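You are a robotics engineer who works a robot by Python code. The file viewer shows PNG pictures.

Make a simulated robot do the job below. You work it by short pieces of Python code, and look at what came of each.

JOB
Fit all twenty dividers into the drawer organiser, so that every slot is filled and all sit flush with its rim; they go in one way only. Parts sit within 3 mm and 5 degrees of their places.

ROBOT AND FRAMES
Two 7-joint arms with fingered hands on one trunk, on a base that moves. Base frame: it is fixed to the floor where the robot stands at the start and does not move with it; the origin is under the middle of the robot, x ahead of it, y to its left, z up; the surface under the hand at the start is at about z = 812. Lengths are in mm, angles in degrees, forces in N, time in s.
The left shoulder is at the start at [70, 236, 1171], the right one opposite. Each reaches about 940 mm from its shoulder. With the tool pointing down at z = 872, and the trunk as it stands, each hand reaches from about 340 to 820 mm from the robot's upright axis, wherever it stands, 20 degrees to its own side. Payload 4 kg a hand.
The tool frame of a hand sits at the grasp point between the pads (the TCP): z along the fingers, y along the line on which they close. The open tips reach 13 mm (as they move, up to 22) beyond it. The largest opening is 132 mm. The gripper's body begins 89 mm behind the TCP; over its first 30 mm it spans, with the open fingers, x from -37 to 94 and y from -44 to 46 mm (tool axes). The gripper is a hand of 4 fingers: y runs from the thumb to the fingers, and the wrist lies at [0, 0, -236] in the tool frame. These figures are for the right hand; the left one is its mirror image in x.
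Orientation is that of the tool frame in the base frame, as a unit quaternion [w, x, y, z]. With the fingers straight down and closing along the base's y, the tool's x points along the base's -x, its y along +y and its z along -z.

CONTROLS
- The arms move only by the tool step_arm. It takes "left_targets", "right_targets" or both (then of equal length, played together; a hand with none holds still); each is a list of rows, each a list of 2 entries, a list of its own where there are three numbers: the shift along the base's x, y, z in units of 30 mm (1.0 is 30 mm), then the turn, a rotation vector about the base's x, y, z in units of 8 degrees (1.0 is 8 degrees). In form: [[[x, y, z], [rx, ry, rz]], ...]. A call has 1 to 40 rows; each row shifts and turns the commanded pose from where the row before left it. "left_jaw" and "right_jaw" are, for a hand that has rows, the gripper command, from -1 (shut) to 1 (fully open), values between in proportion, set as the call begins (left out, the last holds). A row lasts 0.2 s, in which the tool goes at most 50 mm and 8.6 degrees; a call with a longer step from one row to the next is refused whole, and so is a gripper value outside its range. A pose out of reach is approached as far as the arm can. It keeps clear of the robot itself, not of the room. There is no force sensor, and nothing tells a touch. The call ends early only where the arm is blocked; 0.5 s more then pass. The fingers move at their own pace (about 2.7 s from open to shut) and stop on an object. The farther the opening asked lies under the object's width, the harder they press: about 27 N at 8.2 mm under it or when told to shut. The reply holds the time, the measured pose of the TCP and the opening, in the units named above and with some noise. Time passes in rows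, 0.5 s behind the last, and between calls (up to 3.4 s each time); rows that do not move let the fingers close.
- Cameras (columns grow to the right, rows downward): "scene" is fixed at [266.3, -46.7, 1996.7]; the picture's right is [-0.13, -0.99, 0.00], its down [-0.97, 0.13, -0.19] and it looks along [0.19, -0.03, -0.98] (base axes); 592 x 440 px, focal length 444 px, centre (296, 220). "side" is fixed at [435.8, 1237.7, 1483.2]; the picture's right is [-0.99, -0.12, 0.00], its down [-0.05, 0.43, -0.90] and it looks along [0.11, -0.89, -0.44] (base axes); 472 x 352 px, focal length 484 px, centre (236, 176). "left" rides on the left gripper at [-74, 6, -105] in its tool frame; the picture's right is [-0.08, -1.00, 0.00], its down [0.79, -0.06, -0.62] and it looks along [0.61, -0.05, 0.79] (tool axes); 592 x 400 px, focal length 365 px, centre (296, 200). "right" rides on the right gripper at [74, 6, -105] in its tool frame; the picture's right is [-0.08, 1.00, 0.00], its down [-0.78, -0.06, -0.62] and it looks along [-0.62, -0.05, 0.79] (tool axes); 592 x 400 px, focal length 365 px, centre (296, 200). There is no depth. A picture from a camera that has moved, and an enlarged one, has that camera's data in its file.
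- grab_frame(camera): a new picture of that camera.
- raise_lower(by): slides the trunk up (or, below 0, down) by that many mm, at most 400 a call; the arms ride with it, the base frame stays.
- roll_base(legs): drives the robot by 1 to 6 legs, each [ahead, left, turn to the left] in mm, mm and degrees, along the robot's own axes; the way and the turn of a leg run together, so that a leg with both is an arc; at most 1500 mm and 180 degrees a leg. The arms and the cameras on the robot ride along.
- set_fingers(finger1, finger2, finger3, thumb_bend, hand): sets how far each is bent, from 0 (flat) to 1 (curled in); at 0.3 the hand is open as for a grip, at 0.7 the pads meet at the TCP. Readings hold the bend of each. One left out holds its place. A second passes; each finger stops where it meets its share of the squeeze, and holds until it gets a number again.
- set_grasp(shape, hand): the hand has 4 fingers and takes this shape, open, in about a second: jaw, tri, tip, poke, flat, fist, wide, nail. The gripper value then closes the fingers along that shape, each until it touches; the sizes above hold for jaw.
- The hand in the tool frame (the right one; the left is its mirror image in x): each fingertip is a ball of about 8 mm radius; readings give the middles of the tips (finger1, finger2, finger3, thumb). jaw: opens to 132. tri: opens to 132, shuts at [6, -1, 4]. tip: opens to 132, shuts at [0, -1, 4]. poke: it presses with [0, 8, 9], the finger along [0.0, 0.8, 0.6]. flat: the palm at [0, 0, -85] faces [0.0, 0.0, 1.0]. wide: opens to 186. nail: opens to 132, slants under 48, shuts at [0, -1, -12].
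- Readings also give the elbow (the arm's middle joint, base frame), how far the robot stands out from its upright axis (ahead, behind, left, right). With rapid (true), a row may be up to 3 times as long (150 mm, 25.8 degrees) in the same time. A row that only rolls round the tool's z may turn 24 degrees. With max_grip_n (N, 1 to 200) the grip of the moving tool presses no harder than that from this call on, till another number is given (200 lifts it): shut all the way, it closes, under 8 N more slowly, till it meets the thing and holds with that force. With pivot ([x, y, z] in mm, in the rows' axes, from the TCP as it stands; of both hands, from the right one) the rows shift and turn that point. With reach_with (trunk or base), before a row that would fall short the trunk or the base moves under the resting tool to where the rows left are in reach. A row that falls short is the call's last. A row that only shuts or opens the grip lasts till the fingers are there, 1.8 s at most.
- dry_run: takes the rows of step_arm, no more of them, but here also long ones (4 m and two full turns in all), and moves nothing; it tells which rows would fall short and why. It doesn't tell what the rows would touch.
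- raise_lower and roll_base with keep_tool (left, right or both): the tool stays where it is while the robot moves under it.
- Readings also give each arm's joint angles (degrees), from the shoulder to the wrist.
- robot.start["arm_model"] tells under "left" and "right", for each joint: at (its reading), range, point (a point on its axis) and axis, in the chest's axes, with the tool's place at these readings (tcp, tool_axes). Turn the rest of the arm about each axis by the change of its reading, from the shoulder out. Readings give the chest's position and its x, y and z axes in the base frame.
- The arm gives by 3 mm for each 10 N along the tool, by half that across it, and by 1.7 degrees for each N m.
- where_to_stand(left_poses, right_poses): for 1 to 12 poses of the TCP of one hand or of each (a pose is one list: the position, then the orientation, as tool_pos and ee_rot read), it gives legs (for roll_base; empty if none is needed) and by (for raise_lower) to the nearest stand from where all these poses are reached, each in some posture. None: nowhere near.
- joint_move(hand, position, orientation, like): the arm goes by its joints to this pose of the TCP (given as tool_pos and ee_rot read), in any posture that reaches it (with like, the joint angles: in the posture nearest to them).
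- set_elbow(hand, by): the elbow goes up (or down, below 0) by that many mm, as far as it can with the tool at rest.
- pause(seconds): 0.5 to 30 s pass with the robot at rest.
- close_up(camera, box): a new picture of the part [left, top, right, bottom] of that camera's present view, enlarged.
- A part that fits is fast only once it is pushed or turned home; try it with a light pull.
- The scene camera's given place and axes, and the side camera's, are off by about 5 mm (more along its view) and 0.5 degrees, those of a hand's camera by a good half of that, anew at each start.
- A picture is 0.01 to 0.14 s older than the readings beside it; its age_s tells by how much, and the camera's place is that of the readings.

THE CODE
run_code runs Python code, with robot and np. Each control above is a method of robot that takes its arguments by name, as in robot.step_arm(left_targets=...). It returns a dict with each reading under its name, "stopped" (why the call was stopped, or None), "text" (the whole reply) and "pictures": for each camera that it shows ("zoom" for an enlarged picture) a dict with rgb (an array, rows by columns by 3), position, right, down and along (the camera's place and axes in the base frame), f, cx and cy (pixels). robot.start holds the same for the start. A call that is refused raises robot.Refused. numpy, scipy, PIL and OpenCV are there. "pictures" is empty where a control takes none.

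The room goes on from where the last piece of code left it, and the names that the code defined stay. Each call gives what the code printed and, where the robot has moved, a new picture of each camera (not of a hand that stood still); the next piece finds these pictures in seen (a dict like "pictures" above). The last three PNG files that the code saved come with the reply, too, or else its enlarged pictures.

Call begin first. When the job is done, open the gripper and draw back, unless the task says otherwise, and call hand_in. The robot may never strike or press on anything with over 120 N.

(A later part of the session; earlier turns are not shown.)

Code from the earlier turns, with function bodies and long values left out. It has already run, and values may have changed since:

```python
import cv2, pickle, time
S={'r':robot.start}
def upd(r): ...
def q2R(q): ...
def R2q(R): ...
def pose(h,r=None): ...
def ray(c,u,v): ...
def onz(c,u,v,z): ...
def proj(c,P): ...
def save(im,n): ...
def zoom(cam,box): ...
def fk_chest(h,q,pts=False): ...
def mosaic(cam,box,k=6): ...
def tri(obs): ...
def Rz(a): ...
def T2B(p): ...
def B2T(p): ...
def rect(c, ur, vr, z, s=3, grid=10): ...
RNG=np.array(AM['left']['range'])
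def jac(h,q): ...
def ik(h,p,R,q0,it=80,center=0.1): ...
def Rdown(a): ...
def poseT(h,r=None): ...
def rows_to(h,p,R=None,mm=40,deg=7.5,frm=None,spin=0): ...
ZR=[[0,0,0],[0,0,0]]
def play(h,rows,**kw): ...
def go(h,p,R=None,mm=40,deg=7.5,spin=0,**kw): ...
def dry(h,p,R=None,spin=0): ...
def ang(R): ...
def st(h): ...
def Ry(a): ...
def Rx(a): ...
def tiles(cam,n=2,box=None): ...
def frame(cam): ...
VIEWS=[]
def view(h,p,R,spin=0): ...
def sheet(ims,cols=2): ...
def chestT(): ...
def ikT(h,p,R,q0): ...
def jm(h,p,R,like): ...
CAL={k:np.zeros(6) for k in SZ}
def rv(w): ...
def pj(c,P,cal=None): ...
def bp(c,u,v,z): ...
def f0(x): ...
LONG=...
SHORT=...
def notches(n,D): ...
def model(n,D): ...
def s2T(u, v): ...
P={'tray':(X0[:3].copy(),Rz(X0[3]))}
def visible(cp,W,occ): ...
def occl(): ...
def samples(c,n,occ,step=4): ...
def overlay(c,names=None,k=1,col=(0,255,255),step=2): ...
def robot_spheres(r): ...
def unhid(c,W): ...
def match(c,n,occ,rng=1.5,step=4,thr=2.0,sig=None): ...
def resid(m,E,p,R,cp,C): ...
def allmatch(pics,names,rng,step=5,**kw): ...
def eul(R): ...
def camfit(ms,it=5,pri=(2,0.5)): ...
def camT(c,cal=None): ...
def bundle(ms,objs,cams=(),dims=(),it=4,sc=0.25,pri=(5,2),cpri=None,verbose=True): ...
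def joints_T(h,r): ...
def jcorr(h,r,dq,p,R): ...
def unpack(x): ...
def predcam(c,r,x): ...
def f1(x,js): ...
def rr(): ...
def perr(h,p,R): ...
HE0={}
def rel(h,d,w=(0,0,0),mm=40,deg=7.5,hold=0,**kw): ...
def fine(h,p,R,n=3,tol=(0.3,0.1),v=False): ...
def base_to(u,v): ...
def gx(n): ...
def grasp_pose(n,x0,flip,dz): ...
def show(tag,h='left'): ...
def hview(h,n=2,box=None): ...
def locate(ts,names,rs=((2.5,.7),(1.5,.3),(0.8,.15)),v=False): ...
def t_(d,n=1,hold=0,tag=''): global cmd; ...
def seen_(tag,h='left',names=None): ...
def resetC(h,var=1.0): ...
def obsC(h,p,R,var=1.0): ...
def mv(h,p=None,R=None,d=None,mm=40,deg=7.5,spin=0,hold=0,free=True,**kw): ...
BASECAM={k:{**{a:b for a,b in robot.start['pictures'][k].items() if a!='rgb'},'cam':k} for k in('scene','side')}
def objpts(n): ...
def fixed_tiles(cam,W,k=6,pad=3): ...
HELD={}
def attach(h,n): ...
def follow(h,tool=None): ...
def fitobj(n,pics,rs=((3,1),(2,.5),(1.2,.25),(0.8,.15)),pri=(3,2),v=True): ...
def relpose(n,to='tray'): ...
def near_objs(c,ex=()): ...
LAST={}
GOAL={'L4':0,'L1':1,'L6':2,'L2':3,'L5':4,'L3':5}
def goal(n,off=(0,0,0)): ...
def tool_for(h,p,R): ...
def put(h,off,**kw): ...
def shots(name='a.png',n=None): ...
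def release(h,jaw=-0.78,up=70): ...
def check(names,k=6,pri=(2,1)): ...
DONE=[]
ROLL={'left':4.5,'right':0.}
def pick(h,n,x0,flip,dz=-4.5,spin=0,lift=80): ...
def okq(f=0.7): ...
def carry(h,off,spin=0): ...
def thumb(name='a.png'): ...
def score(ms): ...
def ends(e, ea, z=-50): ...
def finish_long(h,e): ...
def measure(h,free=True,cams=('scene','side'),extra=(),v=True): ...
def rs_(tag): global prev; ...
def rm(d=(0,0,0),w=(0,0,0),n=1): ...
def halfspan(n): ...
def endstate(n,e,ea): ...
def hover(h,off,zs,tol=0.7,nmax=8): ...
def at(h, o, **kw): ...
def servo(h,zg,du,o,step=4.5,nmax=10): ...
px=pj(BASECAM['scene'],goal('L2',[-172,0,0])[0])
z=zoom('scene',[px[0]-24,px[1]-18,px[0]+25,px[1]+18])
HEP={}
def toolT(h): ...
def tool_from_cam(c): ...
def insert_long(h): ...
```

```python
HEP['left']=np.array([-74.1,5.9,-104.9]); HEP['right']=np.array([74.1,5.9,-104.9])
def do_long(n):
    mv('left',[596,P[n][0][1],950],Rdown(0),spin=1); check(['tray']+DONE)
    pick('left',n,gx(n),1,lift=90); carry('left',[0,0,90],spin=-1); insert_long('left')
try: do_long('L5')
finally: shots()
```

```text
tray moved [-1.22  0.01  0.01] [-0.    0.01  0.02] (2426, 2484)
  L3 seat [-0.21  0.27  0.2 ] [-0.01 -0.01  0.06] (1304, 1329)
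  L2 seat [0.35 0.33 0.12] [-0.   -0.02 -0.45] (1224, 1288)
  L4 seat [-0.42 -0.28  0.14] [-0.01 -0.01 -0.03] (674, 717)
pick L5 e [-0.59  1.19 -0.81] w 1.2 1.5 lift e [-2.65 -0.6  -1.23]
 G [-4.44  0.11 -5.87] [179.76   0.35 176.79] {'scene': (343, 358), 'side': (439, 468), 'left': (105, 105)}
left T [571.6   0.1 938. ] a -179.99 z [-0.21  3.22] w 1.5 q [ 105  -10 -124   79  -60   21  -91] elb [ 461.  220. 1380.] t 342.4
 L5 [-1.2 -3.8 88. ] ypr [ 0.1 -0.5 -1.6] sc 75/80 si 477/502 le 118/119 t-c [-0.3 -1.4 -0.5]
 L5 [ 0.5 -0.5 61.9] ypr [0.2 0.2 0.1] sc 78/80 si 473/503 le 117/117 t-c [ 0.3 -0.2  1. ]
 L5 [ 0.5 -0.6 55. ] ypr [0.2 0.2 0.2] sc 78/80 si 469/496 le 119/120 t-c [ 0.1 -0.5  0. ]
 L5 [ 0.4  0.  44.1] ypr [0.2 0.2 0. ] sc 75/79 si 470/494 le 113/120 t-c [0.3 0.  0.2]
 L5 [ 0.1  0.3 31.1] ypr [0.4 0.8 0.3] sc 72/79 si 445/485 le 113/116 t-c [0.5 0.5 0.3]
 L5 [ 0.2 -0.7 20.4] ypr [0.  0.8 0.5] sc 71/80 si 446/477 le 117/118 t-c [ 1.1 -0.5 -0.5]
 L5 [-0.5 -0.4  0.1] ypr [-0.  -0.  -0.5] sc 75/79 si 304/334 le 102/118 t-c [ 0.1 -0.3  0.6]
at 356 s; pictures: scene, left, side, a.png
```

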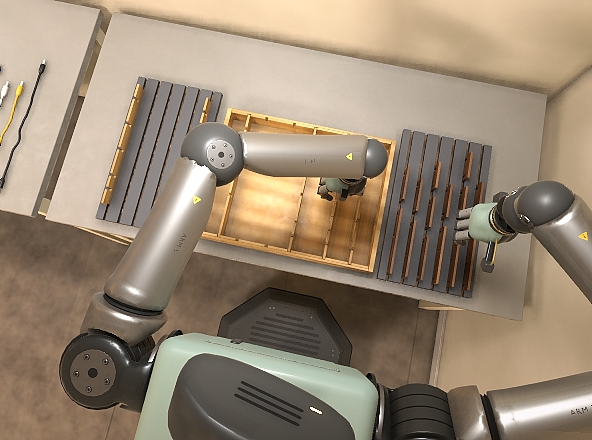

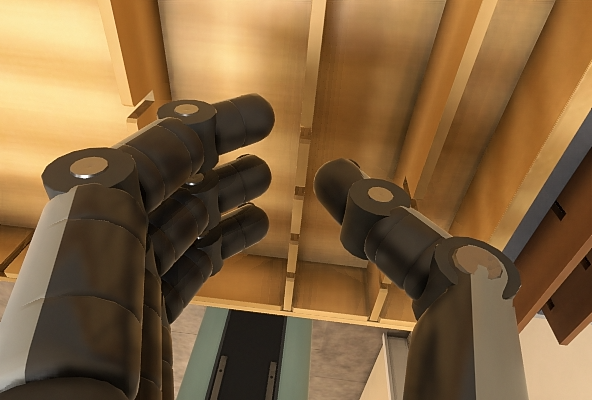

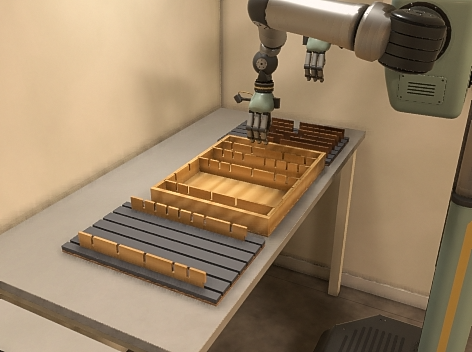

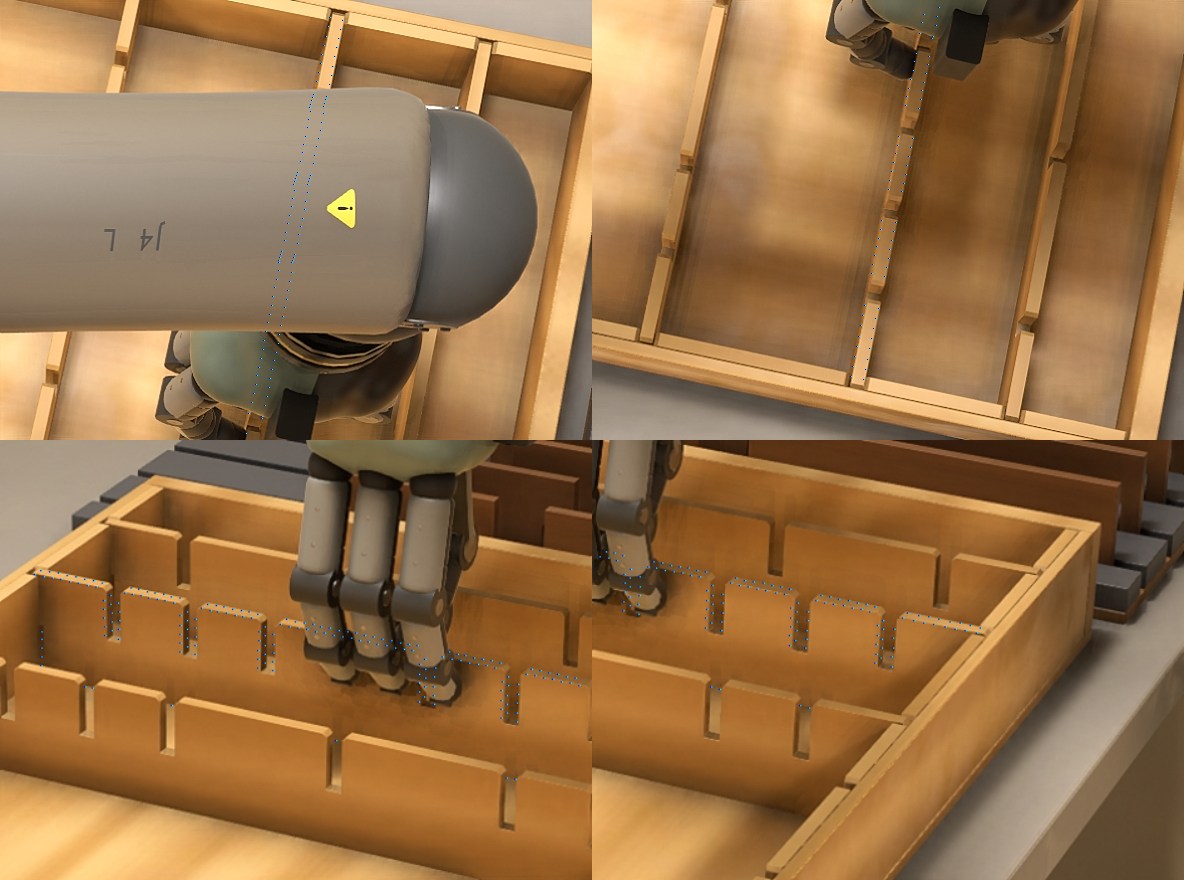

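```python
try:
    do_long('L6'); do_long('L1')
    mv('left',[520,520,1020],Rdown(-90),spin=1); check(['tray']+DONE)
    M2=mosaic('scene',[185,95,405,285]); M2['cam']='scene'; save(rect(M2,(380,770),(-145,355),855,s=2.5),'b.png')
finally: shots()
```

```text
tray moved [-1.22  0.01  0.02] [-0.    0.01  0.02] (2410, 2481)
  L3 seat [-0.2   0.26  0.12] [-0.   -0.01  0.09] (1134, 1165)
  L2 seat [0.33 0.33 0.14] [-0.   -0.01 -0.44] (1235, 1273)
  L4 seat [-0.43 -0.28  0.13] [-0.01 -0.01 -0.03] (750, 807)
  L5 seat [-0.44 -0.18  0.1 ] [-0.03 -0.01 -0.73] (887, 934)
pick L6 e [ 0.6   1.03 -0.37] w 1.7 1.9 lift e [-1.35 -0.6  -0.37]
 G [-11.89   0.7   -5.2 ] [-179.47    0.    176.15] {'scene': (340, 352), 'side': (431, 489), 'left': (112, 117)}
left T [564.6 155.3 940.5] a -179.18 z [-0.26  4.03] w 1.9 q [ 109   13 -127  100  -60   12  -95] elb [ 455.  357. 1404.] t 376.5
 L6 [-1.7 -0.3 90.6] ypr [-0.1  0.1 -0.1] sc 121/139 si 444/473 le 115/118 t-c [-1.1  0.1  0.2]
 L6 [-0.7  0.1 59.1] ypr [-0.   0.2 -0.1] sc 118/129 si 433/473 le 120/121 t-c [-0.5 -0.1 -0.6]
 L6 [-0.1  0.8 55.2] ypr [-0.   0.1 -0.1] sc 114/126 si 423/467 le 125/126 t-c [-0.   0.6 -0. ]
 L6 [ 0.8  0.2 43.3] ypr [-0.   0.1 -0.1] sc 113/121 si 429/468 le 119/120 t-c [ 0.6  0.2 -0.9]
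 L6 [ 0.6  0.4 30.6] ypr [ 0.1 -0.2  0.2] sc 107/119 si 362/454 le 114/115 t-c [ 1.1  0.5 -0.4]
 L6 [ 0.3  0.5 20.4] ypr [ 0.  -0.3 -0.3] sc 106/118 si 392/446 le 123/125 t-c [ 1.4  0.7 -0.6]
 L6 [-0.1  0.   0.2] ypr [ 0.  -0.  -0.1] sc 102/116 si 358/426 le 111/112 t-c [0.5 0.3 0.5]
  tray moved [-1.22  0.    0.04] [0.   0.01 0.02] (2478, 2542)
  L3 seat [-0.21  0.26  0.11] [-0.   -0.03  0.07] (1199, 1233)
  L2 seat [0.35 0.33 0.12] [-0.   -0.02 -0.54] (1168, 1218)
  L4 seat [-0.41 -0.26  0.09] [-0.03 -0.02 -0.03] (757, 813)
  L5 seat [-0.43 -0.19  0.06] [-0.03 -0.01 -0.83] (1148, 1204)
  L6 seat [-0.01 -0.14  0.09] [-0.04 -0.01 -0.13] (1468, 1551)
Traceback (most recent call last):
  File "code41", line 5, in do_long
    pick('left',n,gx(n),1,lift=90); carry('left',[0,0,90],spin=-1); insert_long('left')
    ~~~~^^^^^^^^^^^^^^^^^^^^^^^^^^
  File "code33", line 9, in pick
    ts=hview(h,1); stat=near_objs(ts[0],[n]); locate(ts,stat); obsC(h,*tool_from_cam(ts[0]),0.8)
                                              ~~~~~~^^^^^^^^^
  File "code25", line 11, in locate
    ms=allmatch(ts,names,rng,step=3); sd=bundle(ms,[],[k],sc=s_,cpri=(1,0.1),verbose=v and rng<1)
                                         ~~~~~~^^^^^^^^^^^^^^^^^^^^^^^^^^^^^^^^^^^^^^^^^^^^^^^^^^
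  File "code20", line 29, in bundle
    r=np.concatenate(rs)
ValueError: need at least one array to concatenate
at 397 s; pictures: scene, left, side, a.png
```

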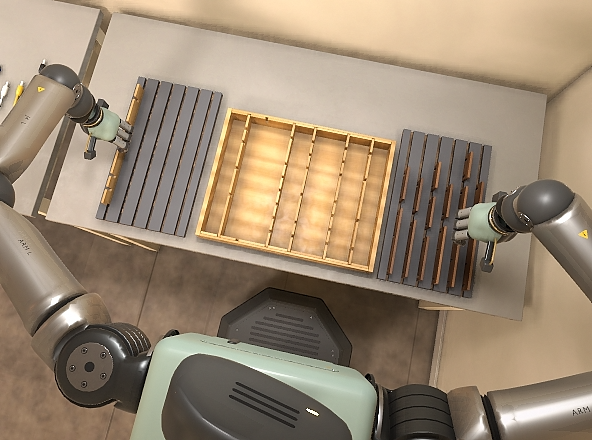

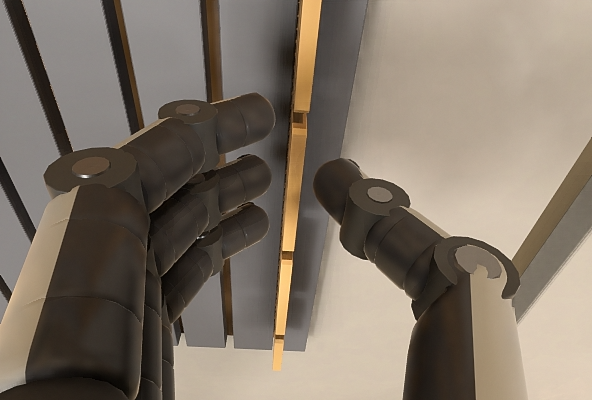

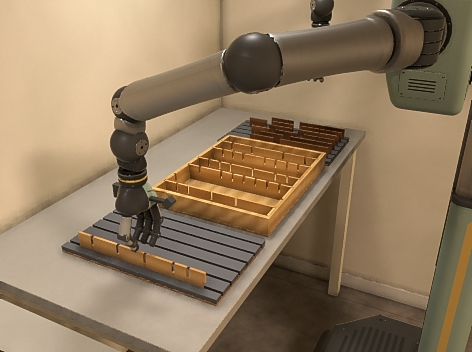

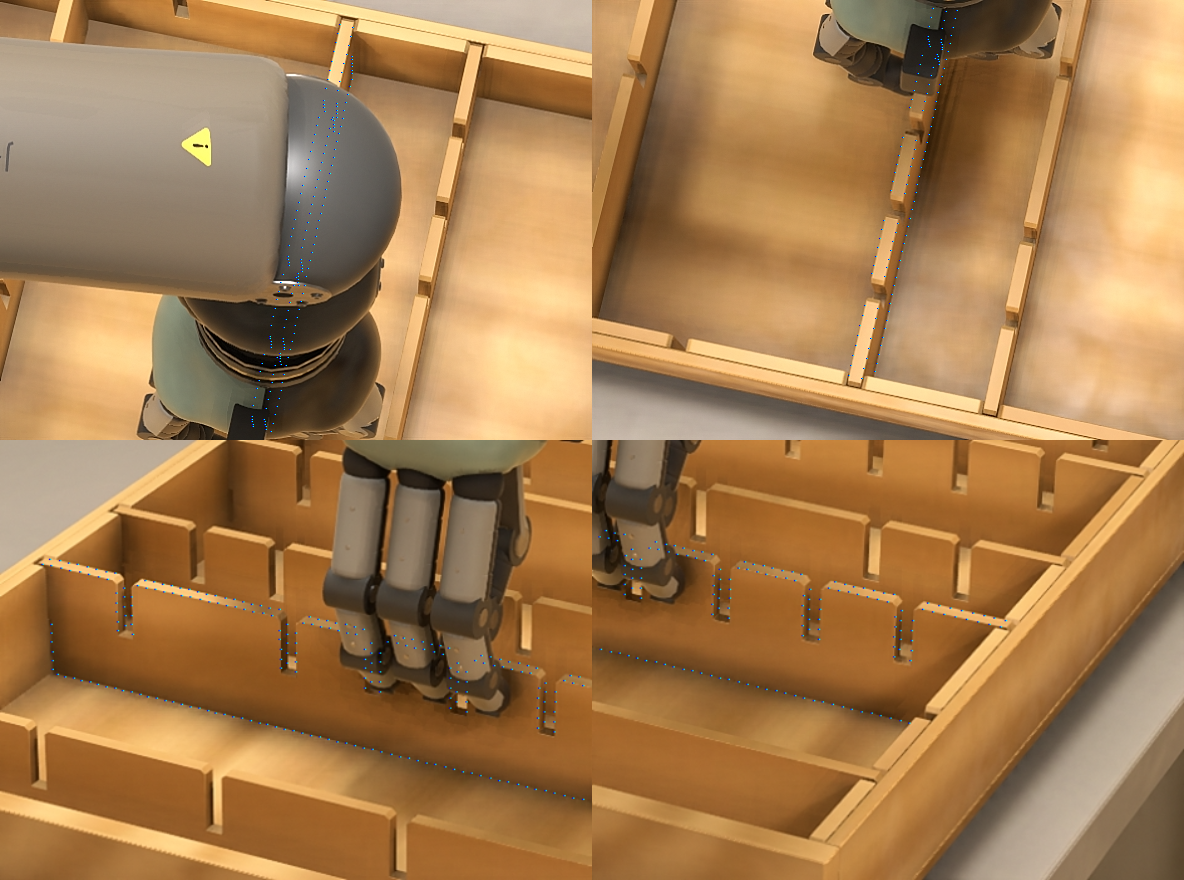

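```python
def pick(h,n,x0,flip,dz=-4.5,spin=0,lift=80,go_=True):
    p,R=grasp_pose(n,x0,flip,60); d=dry(h,p,R,spin)
    assert 'every row' in d,d
    mv(h,p,R,spin=spin)
    a=P[n][0].copy(); ms=fitobj(n,fixed_tiles('scene',objpts(n))+fixed_tiles('side',objpts(n)),rs=((2,.5),(1,.2)),pri=(0.5,0.1),v=False)
    assert np.linalg.norm(P[n][0]-a)<2.5,(P[n][0]-a)
    for z in(25,13):
        p,R=grasp_pose(n,x0,flip,z); mv(h,p,R,mm=15)
        ts=hview(h,1); locate(ts,near_objs(ts[0])); obsC(h,*tool_from_cam(ts[0]),0.8)
    p,R=grasp_pose(n,x0,flip,dz); e=mv(h,p,R,mm=6,free=False); assert np.abs(e).max()<4,e
    r=play(h,[ZR]*3,jaw=-1); w=r[h+'_grip_width']; attach(h,n)
    e1=mv(h,d=[0,0,25],mm=8,free=False); mv(h,d=[0,0,lift-25],mm=15)
    print('pick',n,'e',e,'w',w,S['r'][h+'_grip_width'],'lift e',e1)
    g=HELD[h]; c=np.array([0,-0.6,4]); Q=Rx(ROLL[h]); g['p']=c+Q@(g['p']-c); g['R']=Q@g['R']
    measure(h,v=False); g=HELD[h]; print(' G',g['p'],eul(g['R']),LAST['q']); okq()
ROLL['left']=3.8
try:
    pick('left','L1',gx('L1'),1,lift=90); carry('left',[0,0,90],spin=-1); insert_long('left')
    mv('left',[520,520,1020],Rdown(-90),spin=1); check(['tray']+DONE)
    M2=mosaic('scene',[185,95,405,285]); M2['cam']='scene'; save(rect(M2,(380,770),(-145,355),855,s=2.5),'b.png')
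finally: shots()
```

```text
pick L1 e [-0.63  0.48  1.63] w 1.8 1.7 lift e [-0.56  0.58  0.42]
 G [ 5.32  0.26 -5.22] [-179.92   -0.48  176.21] {'scene': (337, 345), 'side': (415, 437), 'left': (120, 120)}
left T [582.9 234.4 939.2] a -179.56 z [0.39 3.68] w 1.4 q [ 104   27 -122  100  -66    6 -108] elb [ 442.  434. 1379.] t 413.8
 L1 [-0.4  0.9 88.6] ypr [ 0.2 -0.1 -0.5] sc 166/172 si 429/457 le 125/125 t-c [ 0.1  0.4 -0.2]
 L1 [ 1.3 -0.  60.6] ypr [0.4 0.3 0.4] sc 166/173 si 434/456 le 113/113 t-c [0.7 0.3 0.4]
 L1 [ 0.7 -0.6 55.4] ypr [-0.1 -0.2  0.1] sc 163/172 si 444/456 le 114/115 t-c [ 0.5 -0.5  0.4]
 L1 [-0.6 -0.8 43.7] ypr [-0.1 -0.2  0.1] sc 164/169 si 424/455 le 115/116 t-c [-0.9 -0.8 -0.7]
  missed [[-0.4, -1.2, 44.4], [-0.4, -0.3, 43.0]]
 L1 [-0.6 -0.  43.3] ypr [ 0.1 -0.2 -0. ] sc 166/170 si 428/453 le 122/123 t-c [-0.7 -1.4  0.8]
 L1 [-0.3 -1.3 31.8] ypr [-0.3 -0.1  0.2] sc 155/166 si 424/441 le 109/112 t-c [ 0.2 -1.2  0.8]
 L1 [-0.8 -1.7 22.6] ypr [-0.4 -0.9  0.2] sc 167/174 si 371/387 le 113/114 t-c [ 0.2 -1.6  1.6]
  caught [[-0.0, -2.8, 25.4], [0.0, -0.2, 19.8]] -> [-1.5  2.3 21. ]
 L1 [-0.9  0.5 22. ] ypr [ 0.1 -1.1  0.1] sc 163/168 si 322/342 le 120/120 t-c [ 0.5 -1.7  0.3]
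  caught [[0.0, 0.9, 25.2], [0.1, 0.3, 18.7]] -> [-2.   1.6 21.9]
 L1 [-0.8  0.4 21.2] ypr [ 0.1 -0.9  0.1] sc 166/174 si 307/316 le 114/114 t-c [ 1.1 -1.  -0.4]
 L1 [-0.8  0.3 20.9] ypr [ 0.  -0.8  0.1] sc 166/171 si 310/316 le 116/116 t-c [ 1.1 -1.2  0.4]
  caught [[-0.1, 0.4, 23.3], [-0.1, 0.3, 18.6]] -> [-2.4  1.2 20.5]
 L1 [-0.8  0.4 20.5] ypr [ 0.  -0.6 -0.1] sc 163/169 si 305/313 le 123/124 t-c [ 1.5 -0.7  0.8]
 L1 [-0.1 -0.3  1.8] ypr [-0.   0.5 -0. ] sc 165/172 si 275/294 le 121/122 t-c [ 0.1 -0.2  2.1]
  caught [[-0.6, -0.3, 0.2], [-0.6, -0.3, 3.3]] -> [-0.5  0.2 -0.5]
 L1 [-0.2 -0.3  1.5] ypr [-0.   0.4 -0. ] sc 167/174 si 273/292 le 119/120 t-c [ 0.1 -0.4  1.7]
  caught [[-0.6, -0.3, 0.2], [-0.6, -0.3, 2.8]] -> [-0.4  0.5 -0.2]
 L1 [-0.3 -0.3  1.3] ypr [-0.   0.4 -0. ] sc 168/174 si 278/294 le 120/120 t-c [-0.1 -0.7  1.9]
  caught [[-0.6, -0.3, 0.2], [-0.6, -0.3, 2.5]] -> [-0.4  0.7 -0.7]
 L1 [-0.4 -0.3  0.7] ypr [ 0.   0.2 -0. ] sc 161/170 si 275/291 le 113/116 t-c [-0.4 -0.8  1. ]
Traceback (most recent call last):
  File "code43", line 19, in <module>
    pick('left','L1',gx('L1'),1,lift=90); carry('left',[0,0,90],spin=-1); insert_long('left')
                                                                          ~~~~~~~~~~~^^^^^^^^
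  File "code40", line 27, in insert_long
    e,ea,o=servo(h,1.0,-0.5,[0,0,-0.5],step=25,nmax=4)
           ~~~~~^^^^^^^^^^^^^^^^^^^^^^^^^^^^^^^^^^^^^^
  File "code37", line 28, in servo
    raise RuntimeError('stuck')
RuntimeError: stuck
at 426 s; pictures: scene, left, side, a.png
```

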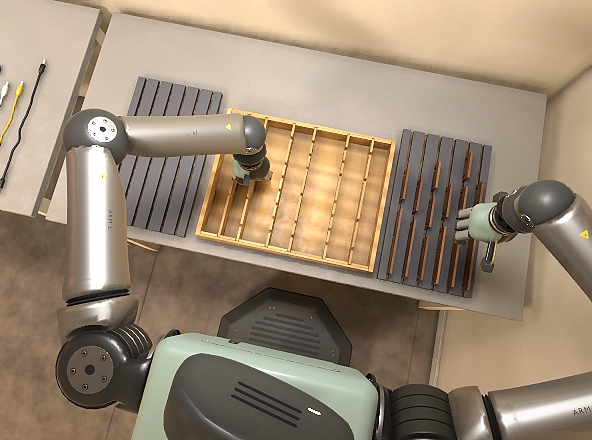

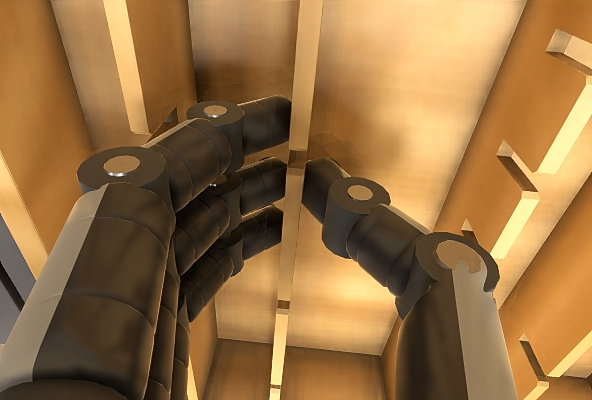

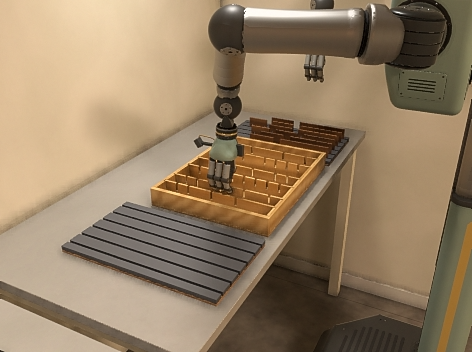

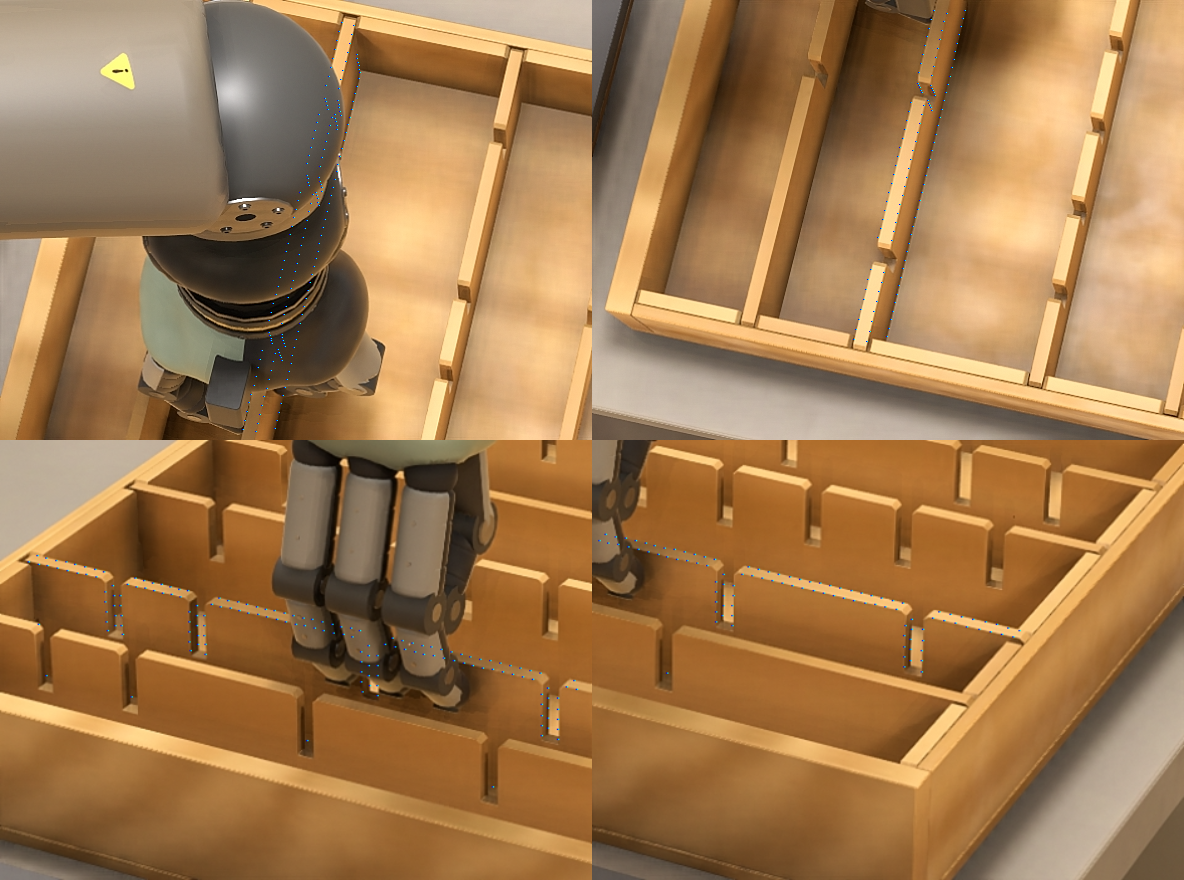

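```python
release('left'); DONE.append('L1'); P['L1']=goal('L1')
mv('left',[520,520,1020],Rdown(-90),spin=1); check(['tray']+DONE)
M2=mosaic('scene',[185,95,405,285]); M2['cam']='scene'; M2['r']=rr()
def rect(c,ur,vr,z,s=3):
    us=np.arange(ur[1],ur[0],-1/s)-0.5/s; vs=np.arange(vr[1],vr[0],-1/s)-0.5/s
    V_,U_=np.meshgrid(vs,us); px=(pj(c,np.stack([U_,V_,np.full_like(U_,z)],-1))-0.5).astype(np.float32)
    return cv2.remap(c['rgb'],px[...,0],px[...,1],cv2.INTER_LINEAR)
save(rect(M2,(385,775),(-140,360),855,s=2.5),'b.png')
```

```text
tray moved [-1.25 -0.01  0.04] [0.01 0.01 0.03] (2431, 2494)
  L3 seat [-0.23  0.28  0.13] [-0.02 -0.02  0.08] (1077, 1111)
  L2 seat [0.33 0.34 0.13] [-0.   -0.03 -0.53] (1054, 1088)
  L4 seat [-0.44 -0.27  0.11] [-0.02 -0.01 -0.02] (762, 804)
  L5 seat [-0.45 -0.18  0.07] [-0.03 -0.02 -0.82] (1105, 1158)
  L6 seat [-0.02 -0.14  0.06] [-0.04  0.   -0.12] (1190, 1238)
  L1 seat [-0.47 -0.23  0.11] [-0.03 -0.01 -0.03] (901, 939)
at 433 s; pictures: scene, left, side, b.png
```

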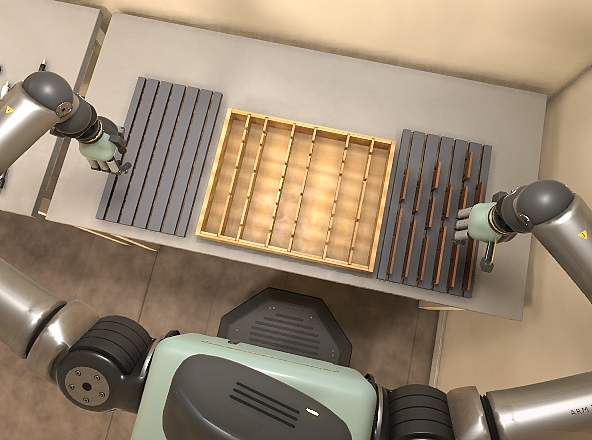

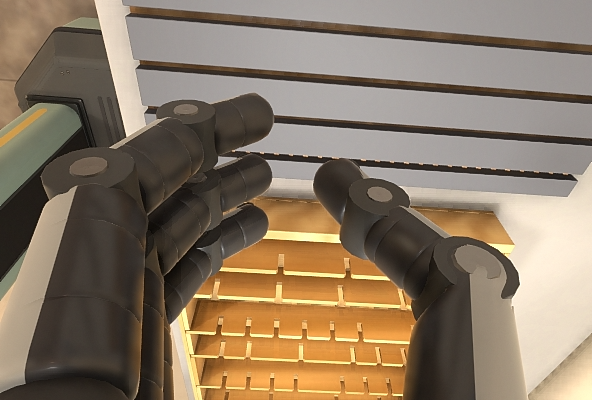

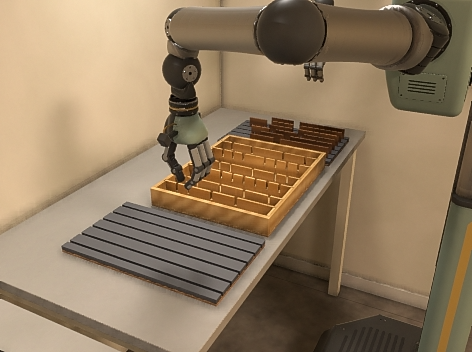

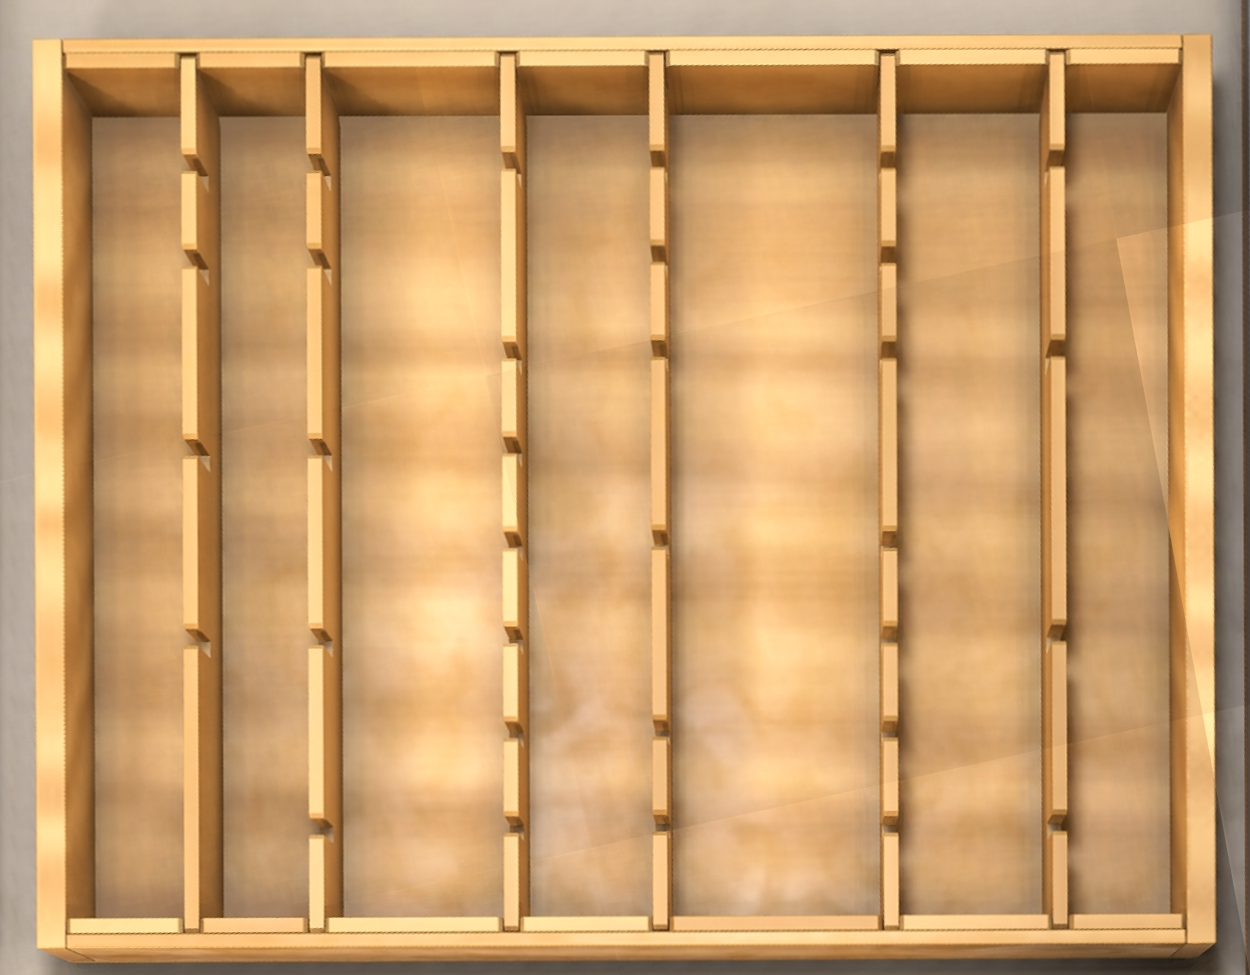

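```python
for n,row in dict(a=1,c=3,h=6,m=8,e=1,j=2,f=1,k=3,g=2,d=4,i=6,b=5,n=7,l=8).items(): GOAL[n]=(row,90)
# cross-check: every notch of every long divider is used exactly once
use=sorted((s,GOAL[n][0]) for n in SHORT for s in SHORT[n][0]); have=sorted((GOAL[n],k) for n in LONG for k in LONG[n][0]); print(use==have,len(use))
def reach(p,a,bu,bv,H=1300):
    q,e,el=ik('right',np.array([p[0]-bu,p[1]-bv,p[2]-H]),Rdown(a),[100,35,-118,90,-66,10,np.clip(230-a,-150,150)],it=40)
    return (np.minimum(q-RNG[:,0],RNG[:,1]-q).min() if e<1 else -e),el[1]+bv
for n in SHORT:
    a=360 if SHORT[n][3] else 180; g=goal(n)[0]
    print(n,'pick',[ '%d:%d(%d)'%(bv,*reach(P[n][0]+[0,0,0],a,90,bv)) for bv in(70,140,210)],'place',['%d:%d'%(bv,min(reach(g+[0,0,z],270,90,bv)[0] for z in(15,90))) for bv in(70,140,210,300,380)])
```

```text
True 33
a pick ['70:20(-337)', '140:19(-305)', '210:19(-262)'] place ['70:17', '140:17', '210:16', '300:15', '380:14']
b pick ['70:18(-410)', '140:17(-384)', '210:17(-341)'] place ['70:20', '140:20', '210:19', '300:16', '380:13']
c pick ['70:19(-375)', '140:19(-337)', '210:19(-288)'] place ['70:19', '140:18', '210:16', '300:15', '380:13']
d pick ['70:18(-441)', '140:17(-405)', '210:17(-353)'] place ['70:3', '140:15', '210:19', '300:19', '380:18']
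e pick ['70:19(-348)', '140:19(-302)', '210:19(-243)'] place ['70:-215', '140:-74', '210:6', '300:17', '380:17']
f pick ['70:19(-417)', '140:19(-373)', '210:19(-319)'] place ['70:4', '140:17', '210:17', '300:17', '380:16']
g pick ['70:17(-469)', '140:17(-422)', '210:17(-363)'] place ['70:18', '140:18', '210:18', '300:16', '380:15']
h pick ['70:19(-410)', '140:19(-360)', '210:19(-300)'] place ['70:19', '140:17', '210:15', '300:11', '380:8']
i pick ['70:17(-478)', '140:17(-425)', '210:18(-363)'] place ['70:7', '140:18', '210:20', '300:20', '380:18']
j pick ['70:19(-319)', '140:18(-240)', '210:-55(-161)'] place ['70:-140', '140:-24', '210:14', '300:18', '380:18']
k pick ['70:19(-419)', '140:19(-363)', '210:19(-295)'] place ['70:17', '140:19', '210:19', '300:18', '380:16']
l pick ['70:17(-488)', '140:17(-429)', '210:18(-363)'] place ['70:14', '140:20', '210:17', '300:10', '380:7']
m pick ['70:19(-415)', '140:19(-351)', '210:20(-271)'] place ['70:13', '140:8', '210:7', '300:7', '380:2']
n pick ['70:18(-493)', '140:9(-430)', '210:-8(-362)'] place ['70:20', '140:20', '210:17', '300:14', '380:11']
at 433 s; pictures: none, as the robot has not moved
```

```python
def rebase(u,v):
    base_to(u,v); upd(robot.pause(seconds=0.5))
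    for h in('left','right'): resetC(h)
mv('left',[480,460,1060],Rdown(-60))
rebase(90,150); st('left'); st('right')
play('right',[ZR]*2,jaw=-0.78); ROLL['right']=3.
try:
    pick('right','a',0,1); carry('right',[0,0,80],spin=1)
finally: shots()
```

```text
base [ 91.88 152.18   0.  ] -19.3 [498.0, 288.0, 634.0, 613.0]
left T [ 511.6  545.2 1061.8] a -60.07 z [-0.03  0.25] w 14.9 q [ 135   69 -132  120  -84   13  -14] elb [ 275.  705. 1399.] t 437.2
right T [ 534.6 -200.3 1061.5] a 179.89 z [-0.21 -0.15] w 14.0 q [ 129   63 -126  119  -81   14   52] elb [ 315. -378. 1406.] t 437.2
pick a e [-0.58 -0.38 -0.1 ] w 2.5 2.1 lift e [-0.04  0.21 -0.56]
 G [-0.02  0.84 -5.54] [-179.84    0.05  176.21] {'scene': (7, 9), 'side': (110, 121), 'right': (48, 55)}
right T [715.3 -29.6 930. ] a -89.94 z [-4.06  0.2 ] w 2.8 q [ 101   18 -128   69  -63   24  -37] elb [ 497. -163. 1354.] t 450.5
 a [-0.7 -2.2 79.6] ypr [-0.1  0.2  0.1] sc 44/46 si 111/115 ri 53/54 t-c [ 1.4 -0.5 -0.1]
at 450 s; pictures: scene, right, left, side, a.png
```

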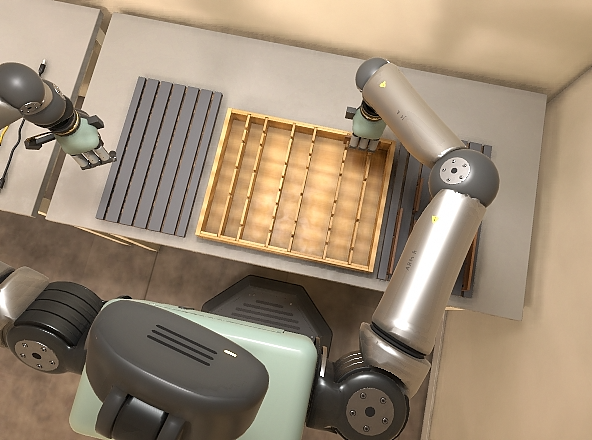

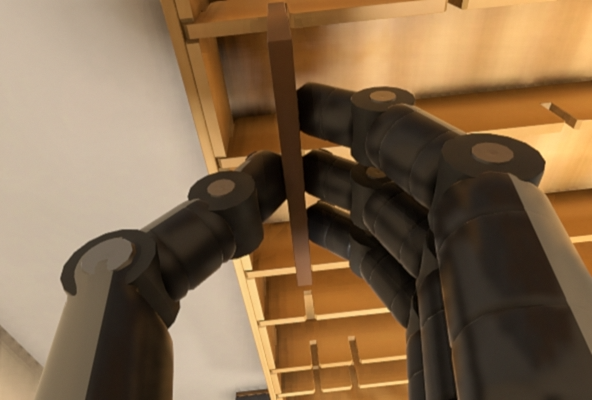

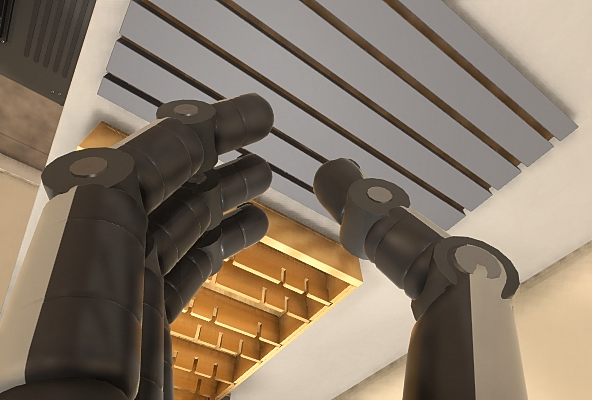

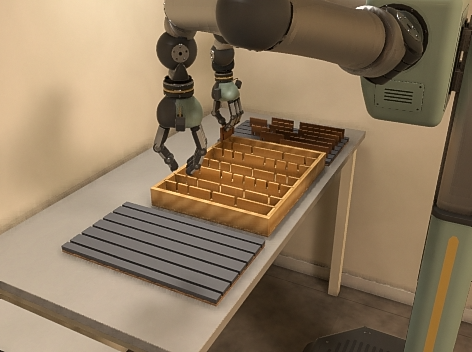

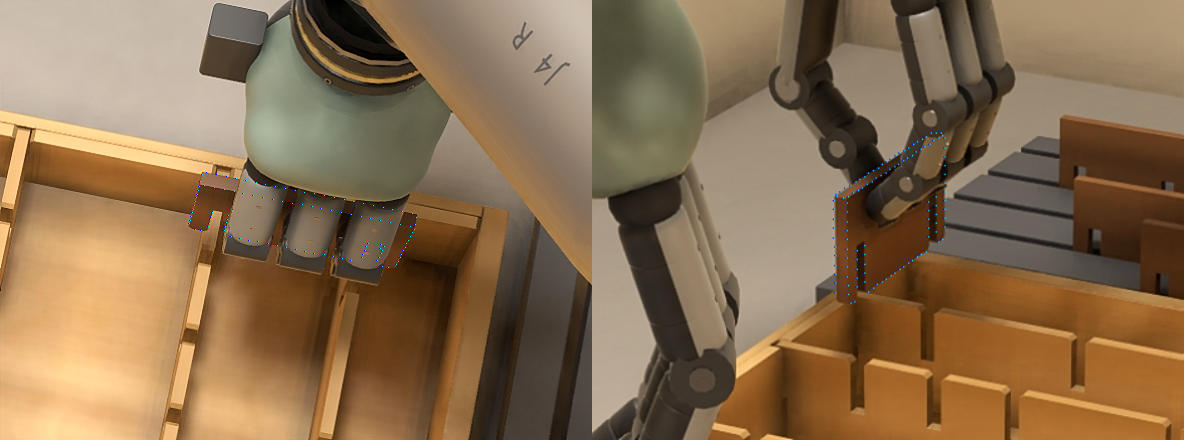

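```python
mv('left',[730,560,990],Rdown(-90)); st('left')
try:
    hover('right',[0,0],(61,55))
    e,ea,o=servo('right',45,0,[0,0,43],nmax=4)
    e,ea,o=servo('right',31,0,[0,0,28.5],step=14,nmax=4)
    e,ea,o=servo('right',23,0,[0,0,21.5],nmax=5)
finally: shots()
```

```text
left T [726.7 559.7 991.5] a -90.25 z [0.23 0.12] w 14.8 q [ 108   38 -130   64  -69   24  -64] elb [ 442.  585. 1378.] t 453.2
 a [ 0.3 -0.2 60.9] ypr [-0.4  0.3  0.2] sc 45/49 si 112/113 ri 57/57 t-c [-0.1  0.2  0.1]
 a [ 0.9 -0.9 55.1] ypr [ 0.1  0.1 -0.2] sc 46/47 si 117/119 ri 56/56 t-c [0.7 0.5 0.2]
 a [-0.4  0.1 42.5] ypr [ 0.1  0.1 -0.2] sc 42/45 si 97/105 ri 55/55 t-c [-0.1 -0.4 -0.6]
 a [-0.4  1.5 28.4] ypr [ 0.4  0.3 -0.7] sc 27/43 si 74/83 ri 59/59 t-c [-1.4 -0.3 -0.4]
 a [-0.6 -0.1 21.9] ypr [-0.2 -0.1  0.7] sc 25/38 si 60/82 ri 57/57 t-c [-0.  -0.3  0. ]
at 460 s; pictures: scene, right, left, side, a.png
```

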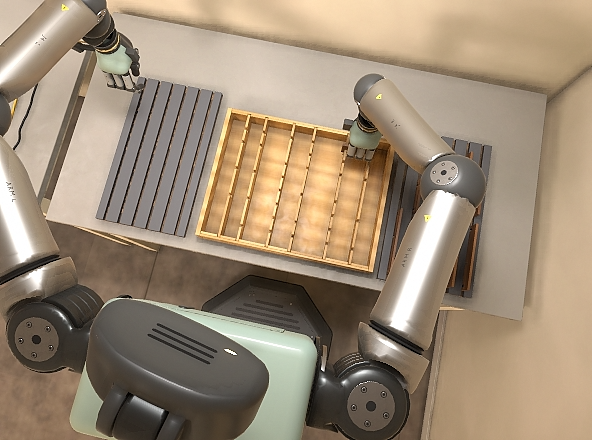

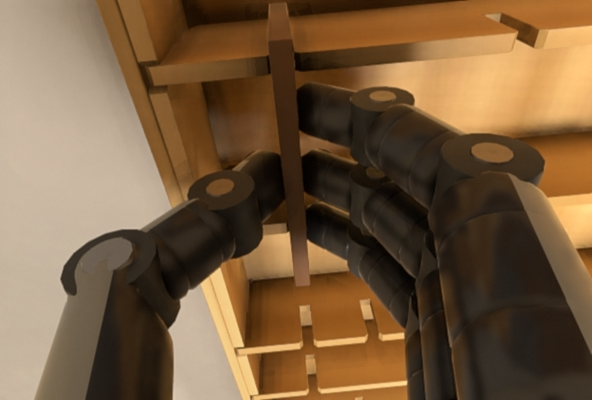

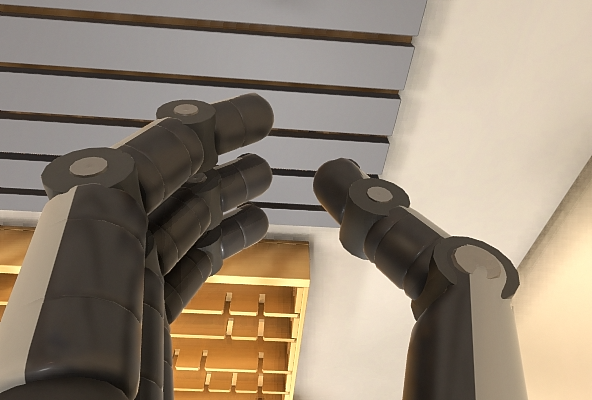

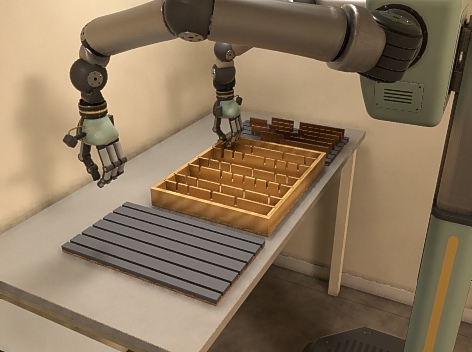

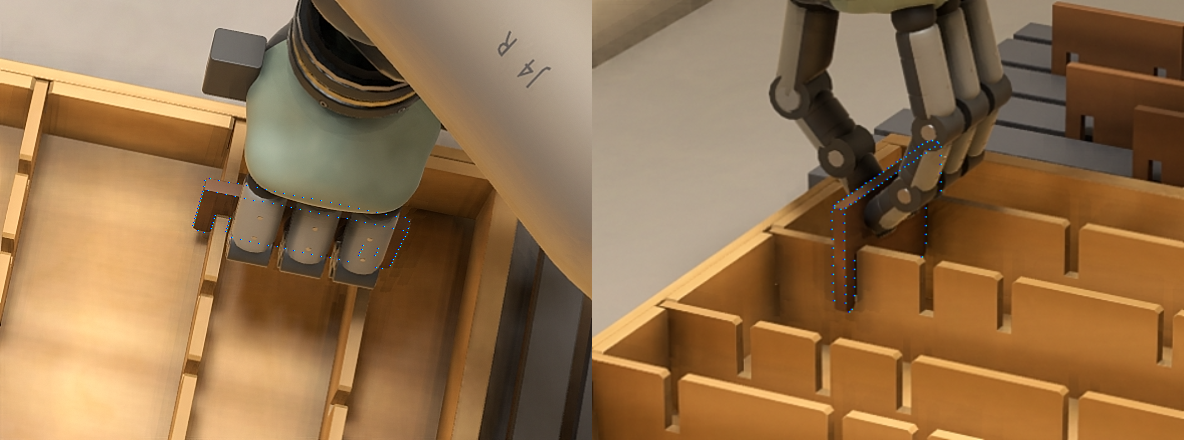

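```python
at('right',[0,0,18],mm=2); e,ea=measure('right',free=False)
release('right',up=80); DONE.append('a'); P['a']=goal('a')
mv('right',[627,-211,950],Rdown(180),spin=-1)
pics=check(['tray']+DONE)
def look(n,name='a.png'):
    W=objpts(n); ims=[cv2.resize(overlay(c,[n],step=4),(592,440)) for cam in('scene','side') for c in fixed_tiles(cam,W)[:1]]; save(sheet(ims),name)
look('a')
```

```text
a [-0.6 -0.2 18.7] ypr [-0.2 -0.   0.4] sc 33/43 si 68/80 ri 56/56 t-c [-0.  -0.2  0.4]
  tray moved [-1.24 -0.01  0.04] [0.   0.01 0.03] (2655, 2727)
  L3 seat [-0.08 -0.34  0.15] [-0.01 -0.02  0.05] (992, 1017)
  L2 seat [0.33 0.34 0.14] [-0.   -0.03 -0.53] (1171, 1223)
  L4 seat [-0.46 -0.27  0.11] [-0.03 -0.02 -0.02] (857, 905)
  L5 seat [ 0.24 -0.31  0.1 ] [-0.02 -0.02 -0.97] (1064, 1105)
  L6 seat [-0.02 -0.14  0.08] [-0.04 -0.01 -0.12] (1340, 1387)
  L1 seat [-0.48 -0.22  0.11] [-0.03 -0.01 -0.06] (1141, 1210)
  a seat [-0.26  0.11  0.14] [-0.12 -0.12 -0.  ] (454, 499)
at 468 s; pictures: scene, right, side, a.png
```

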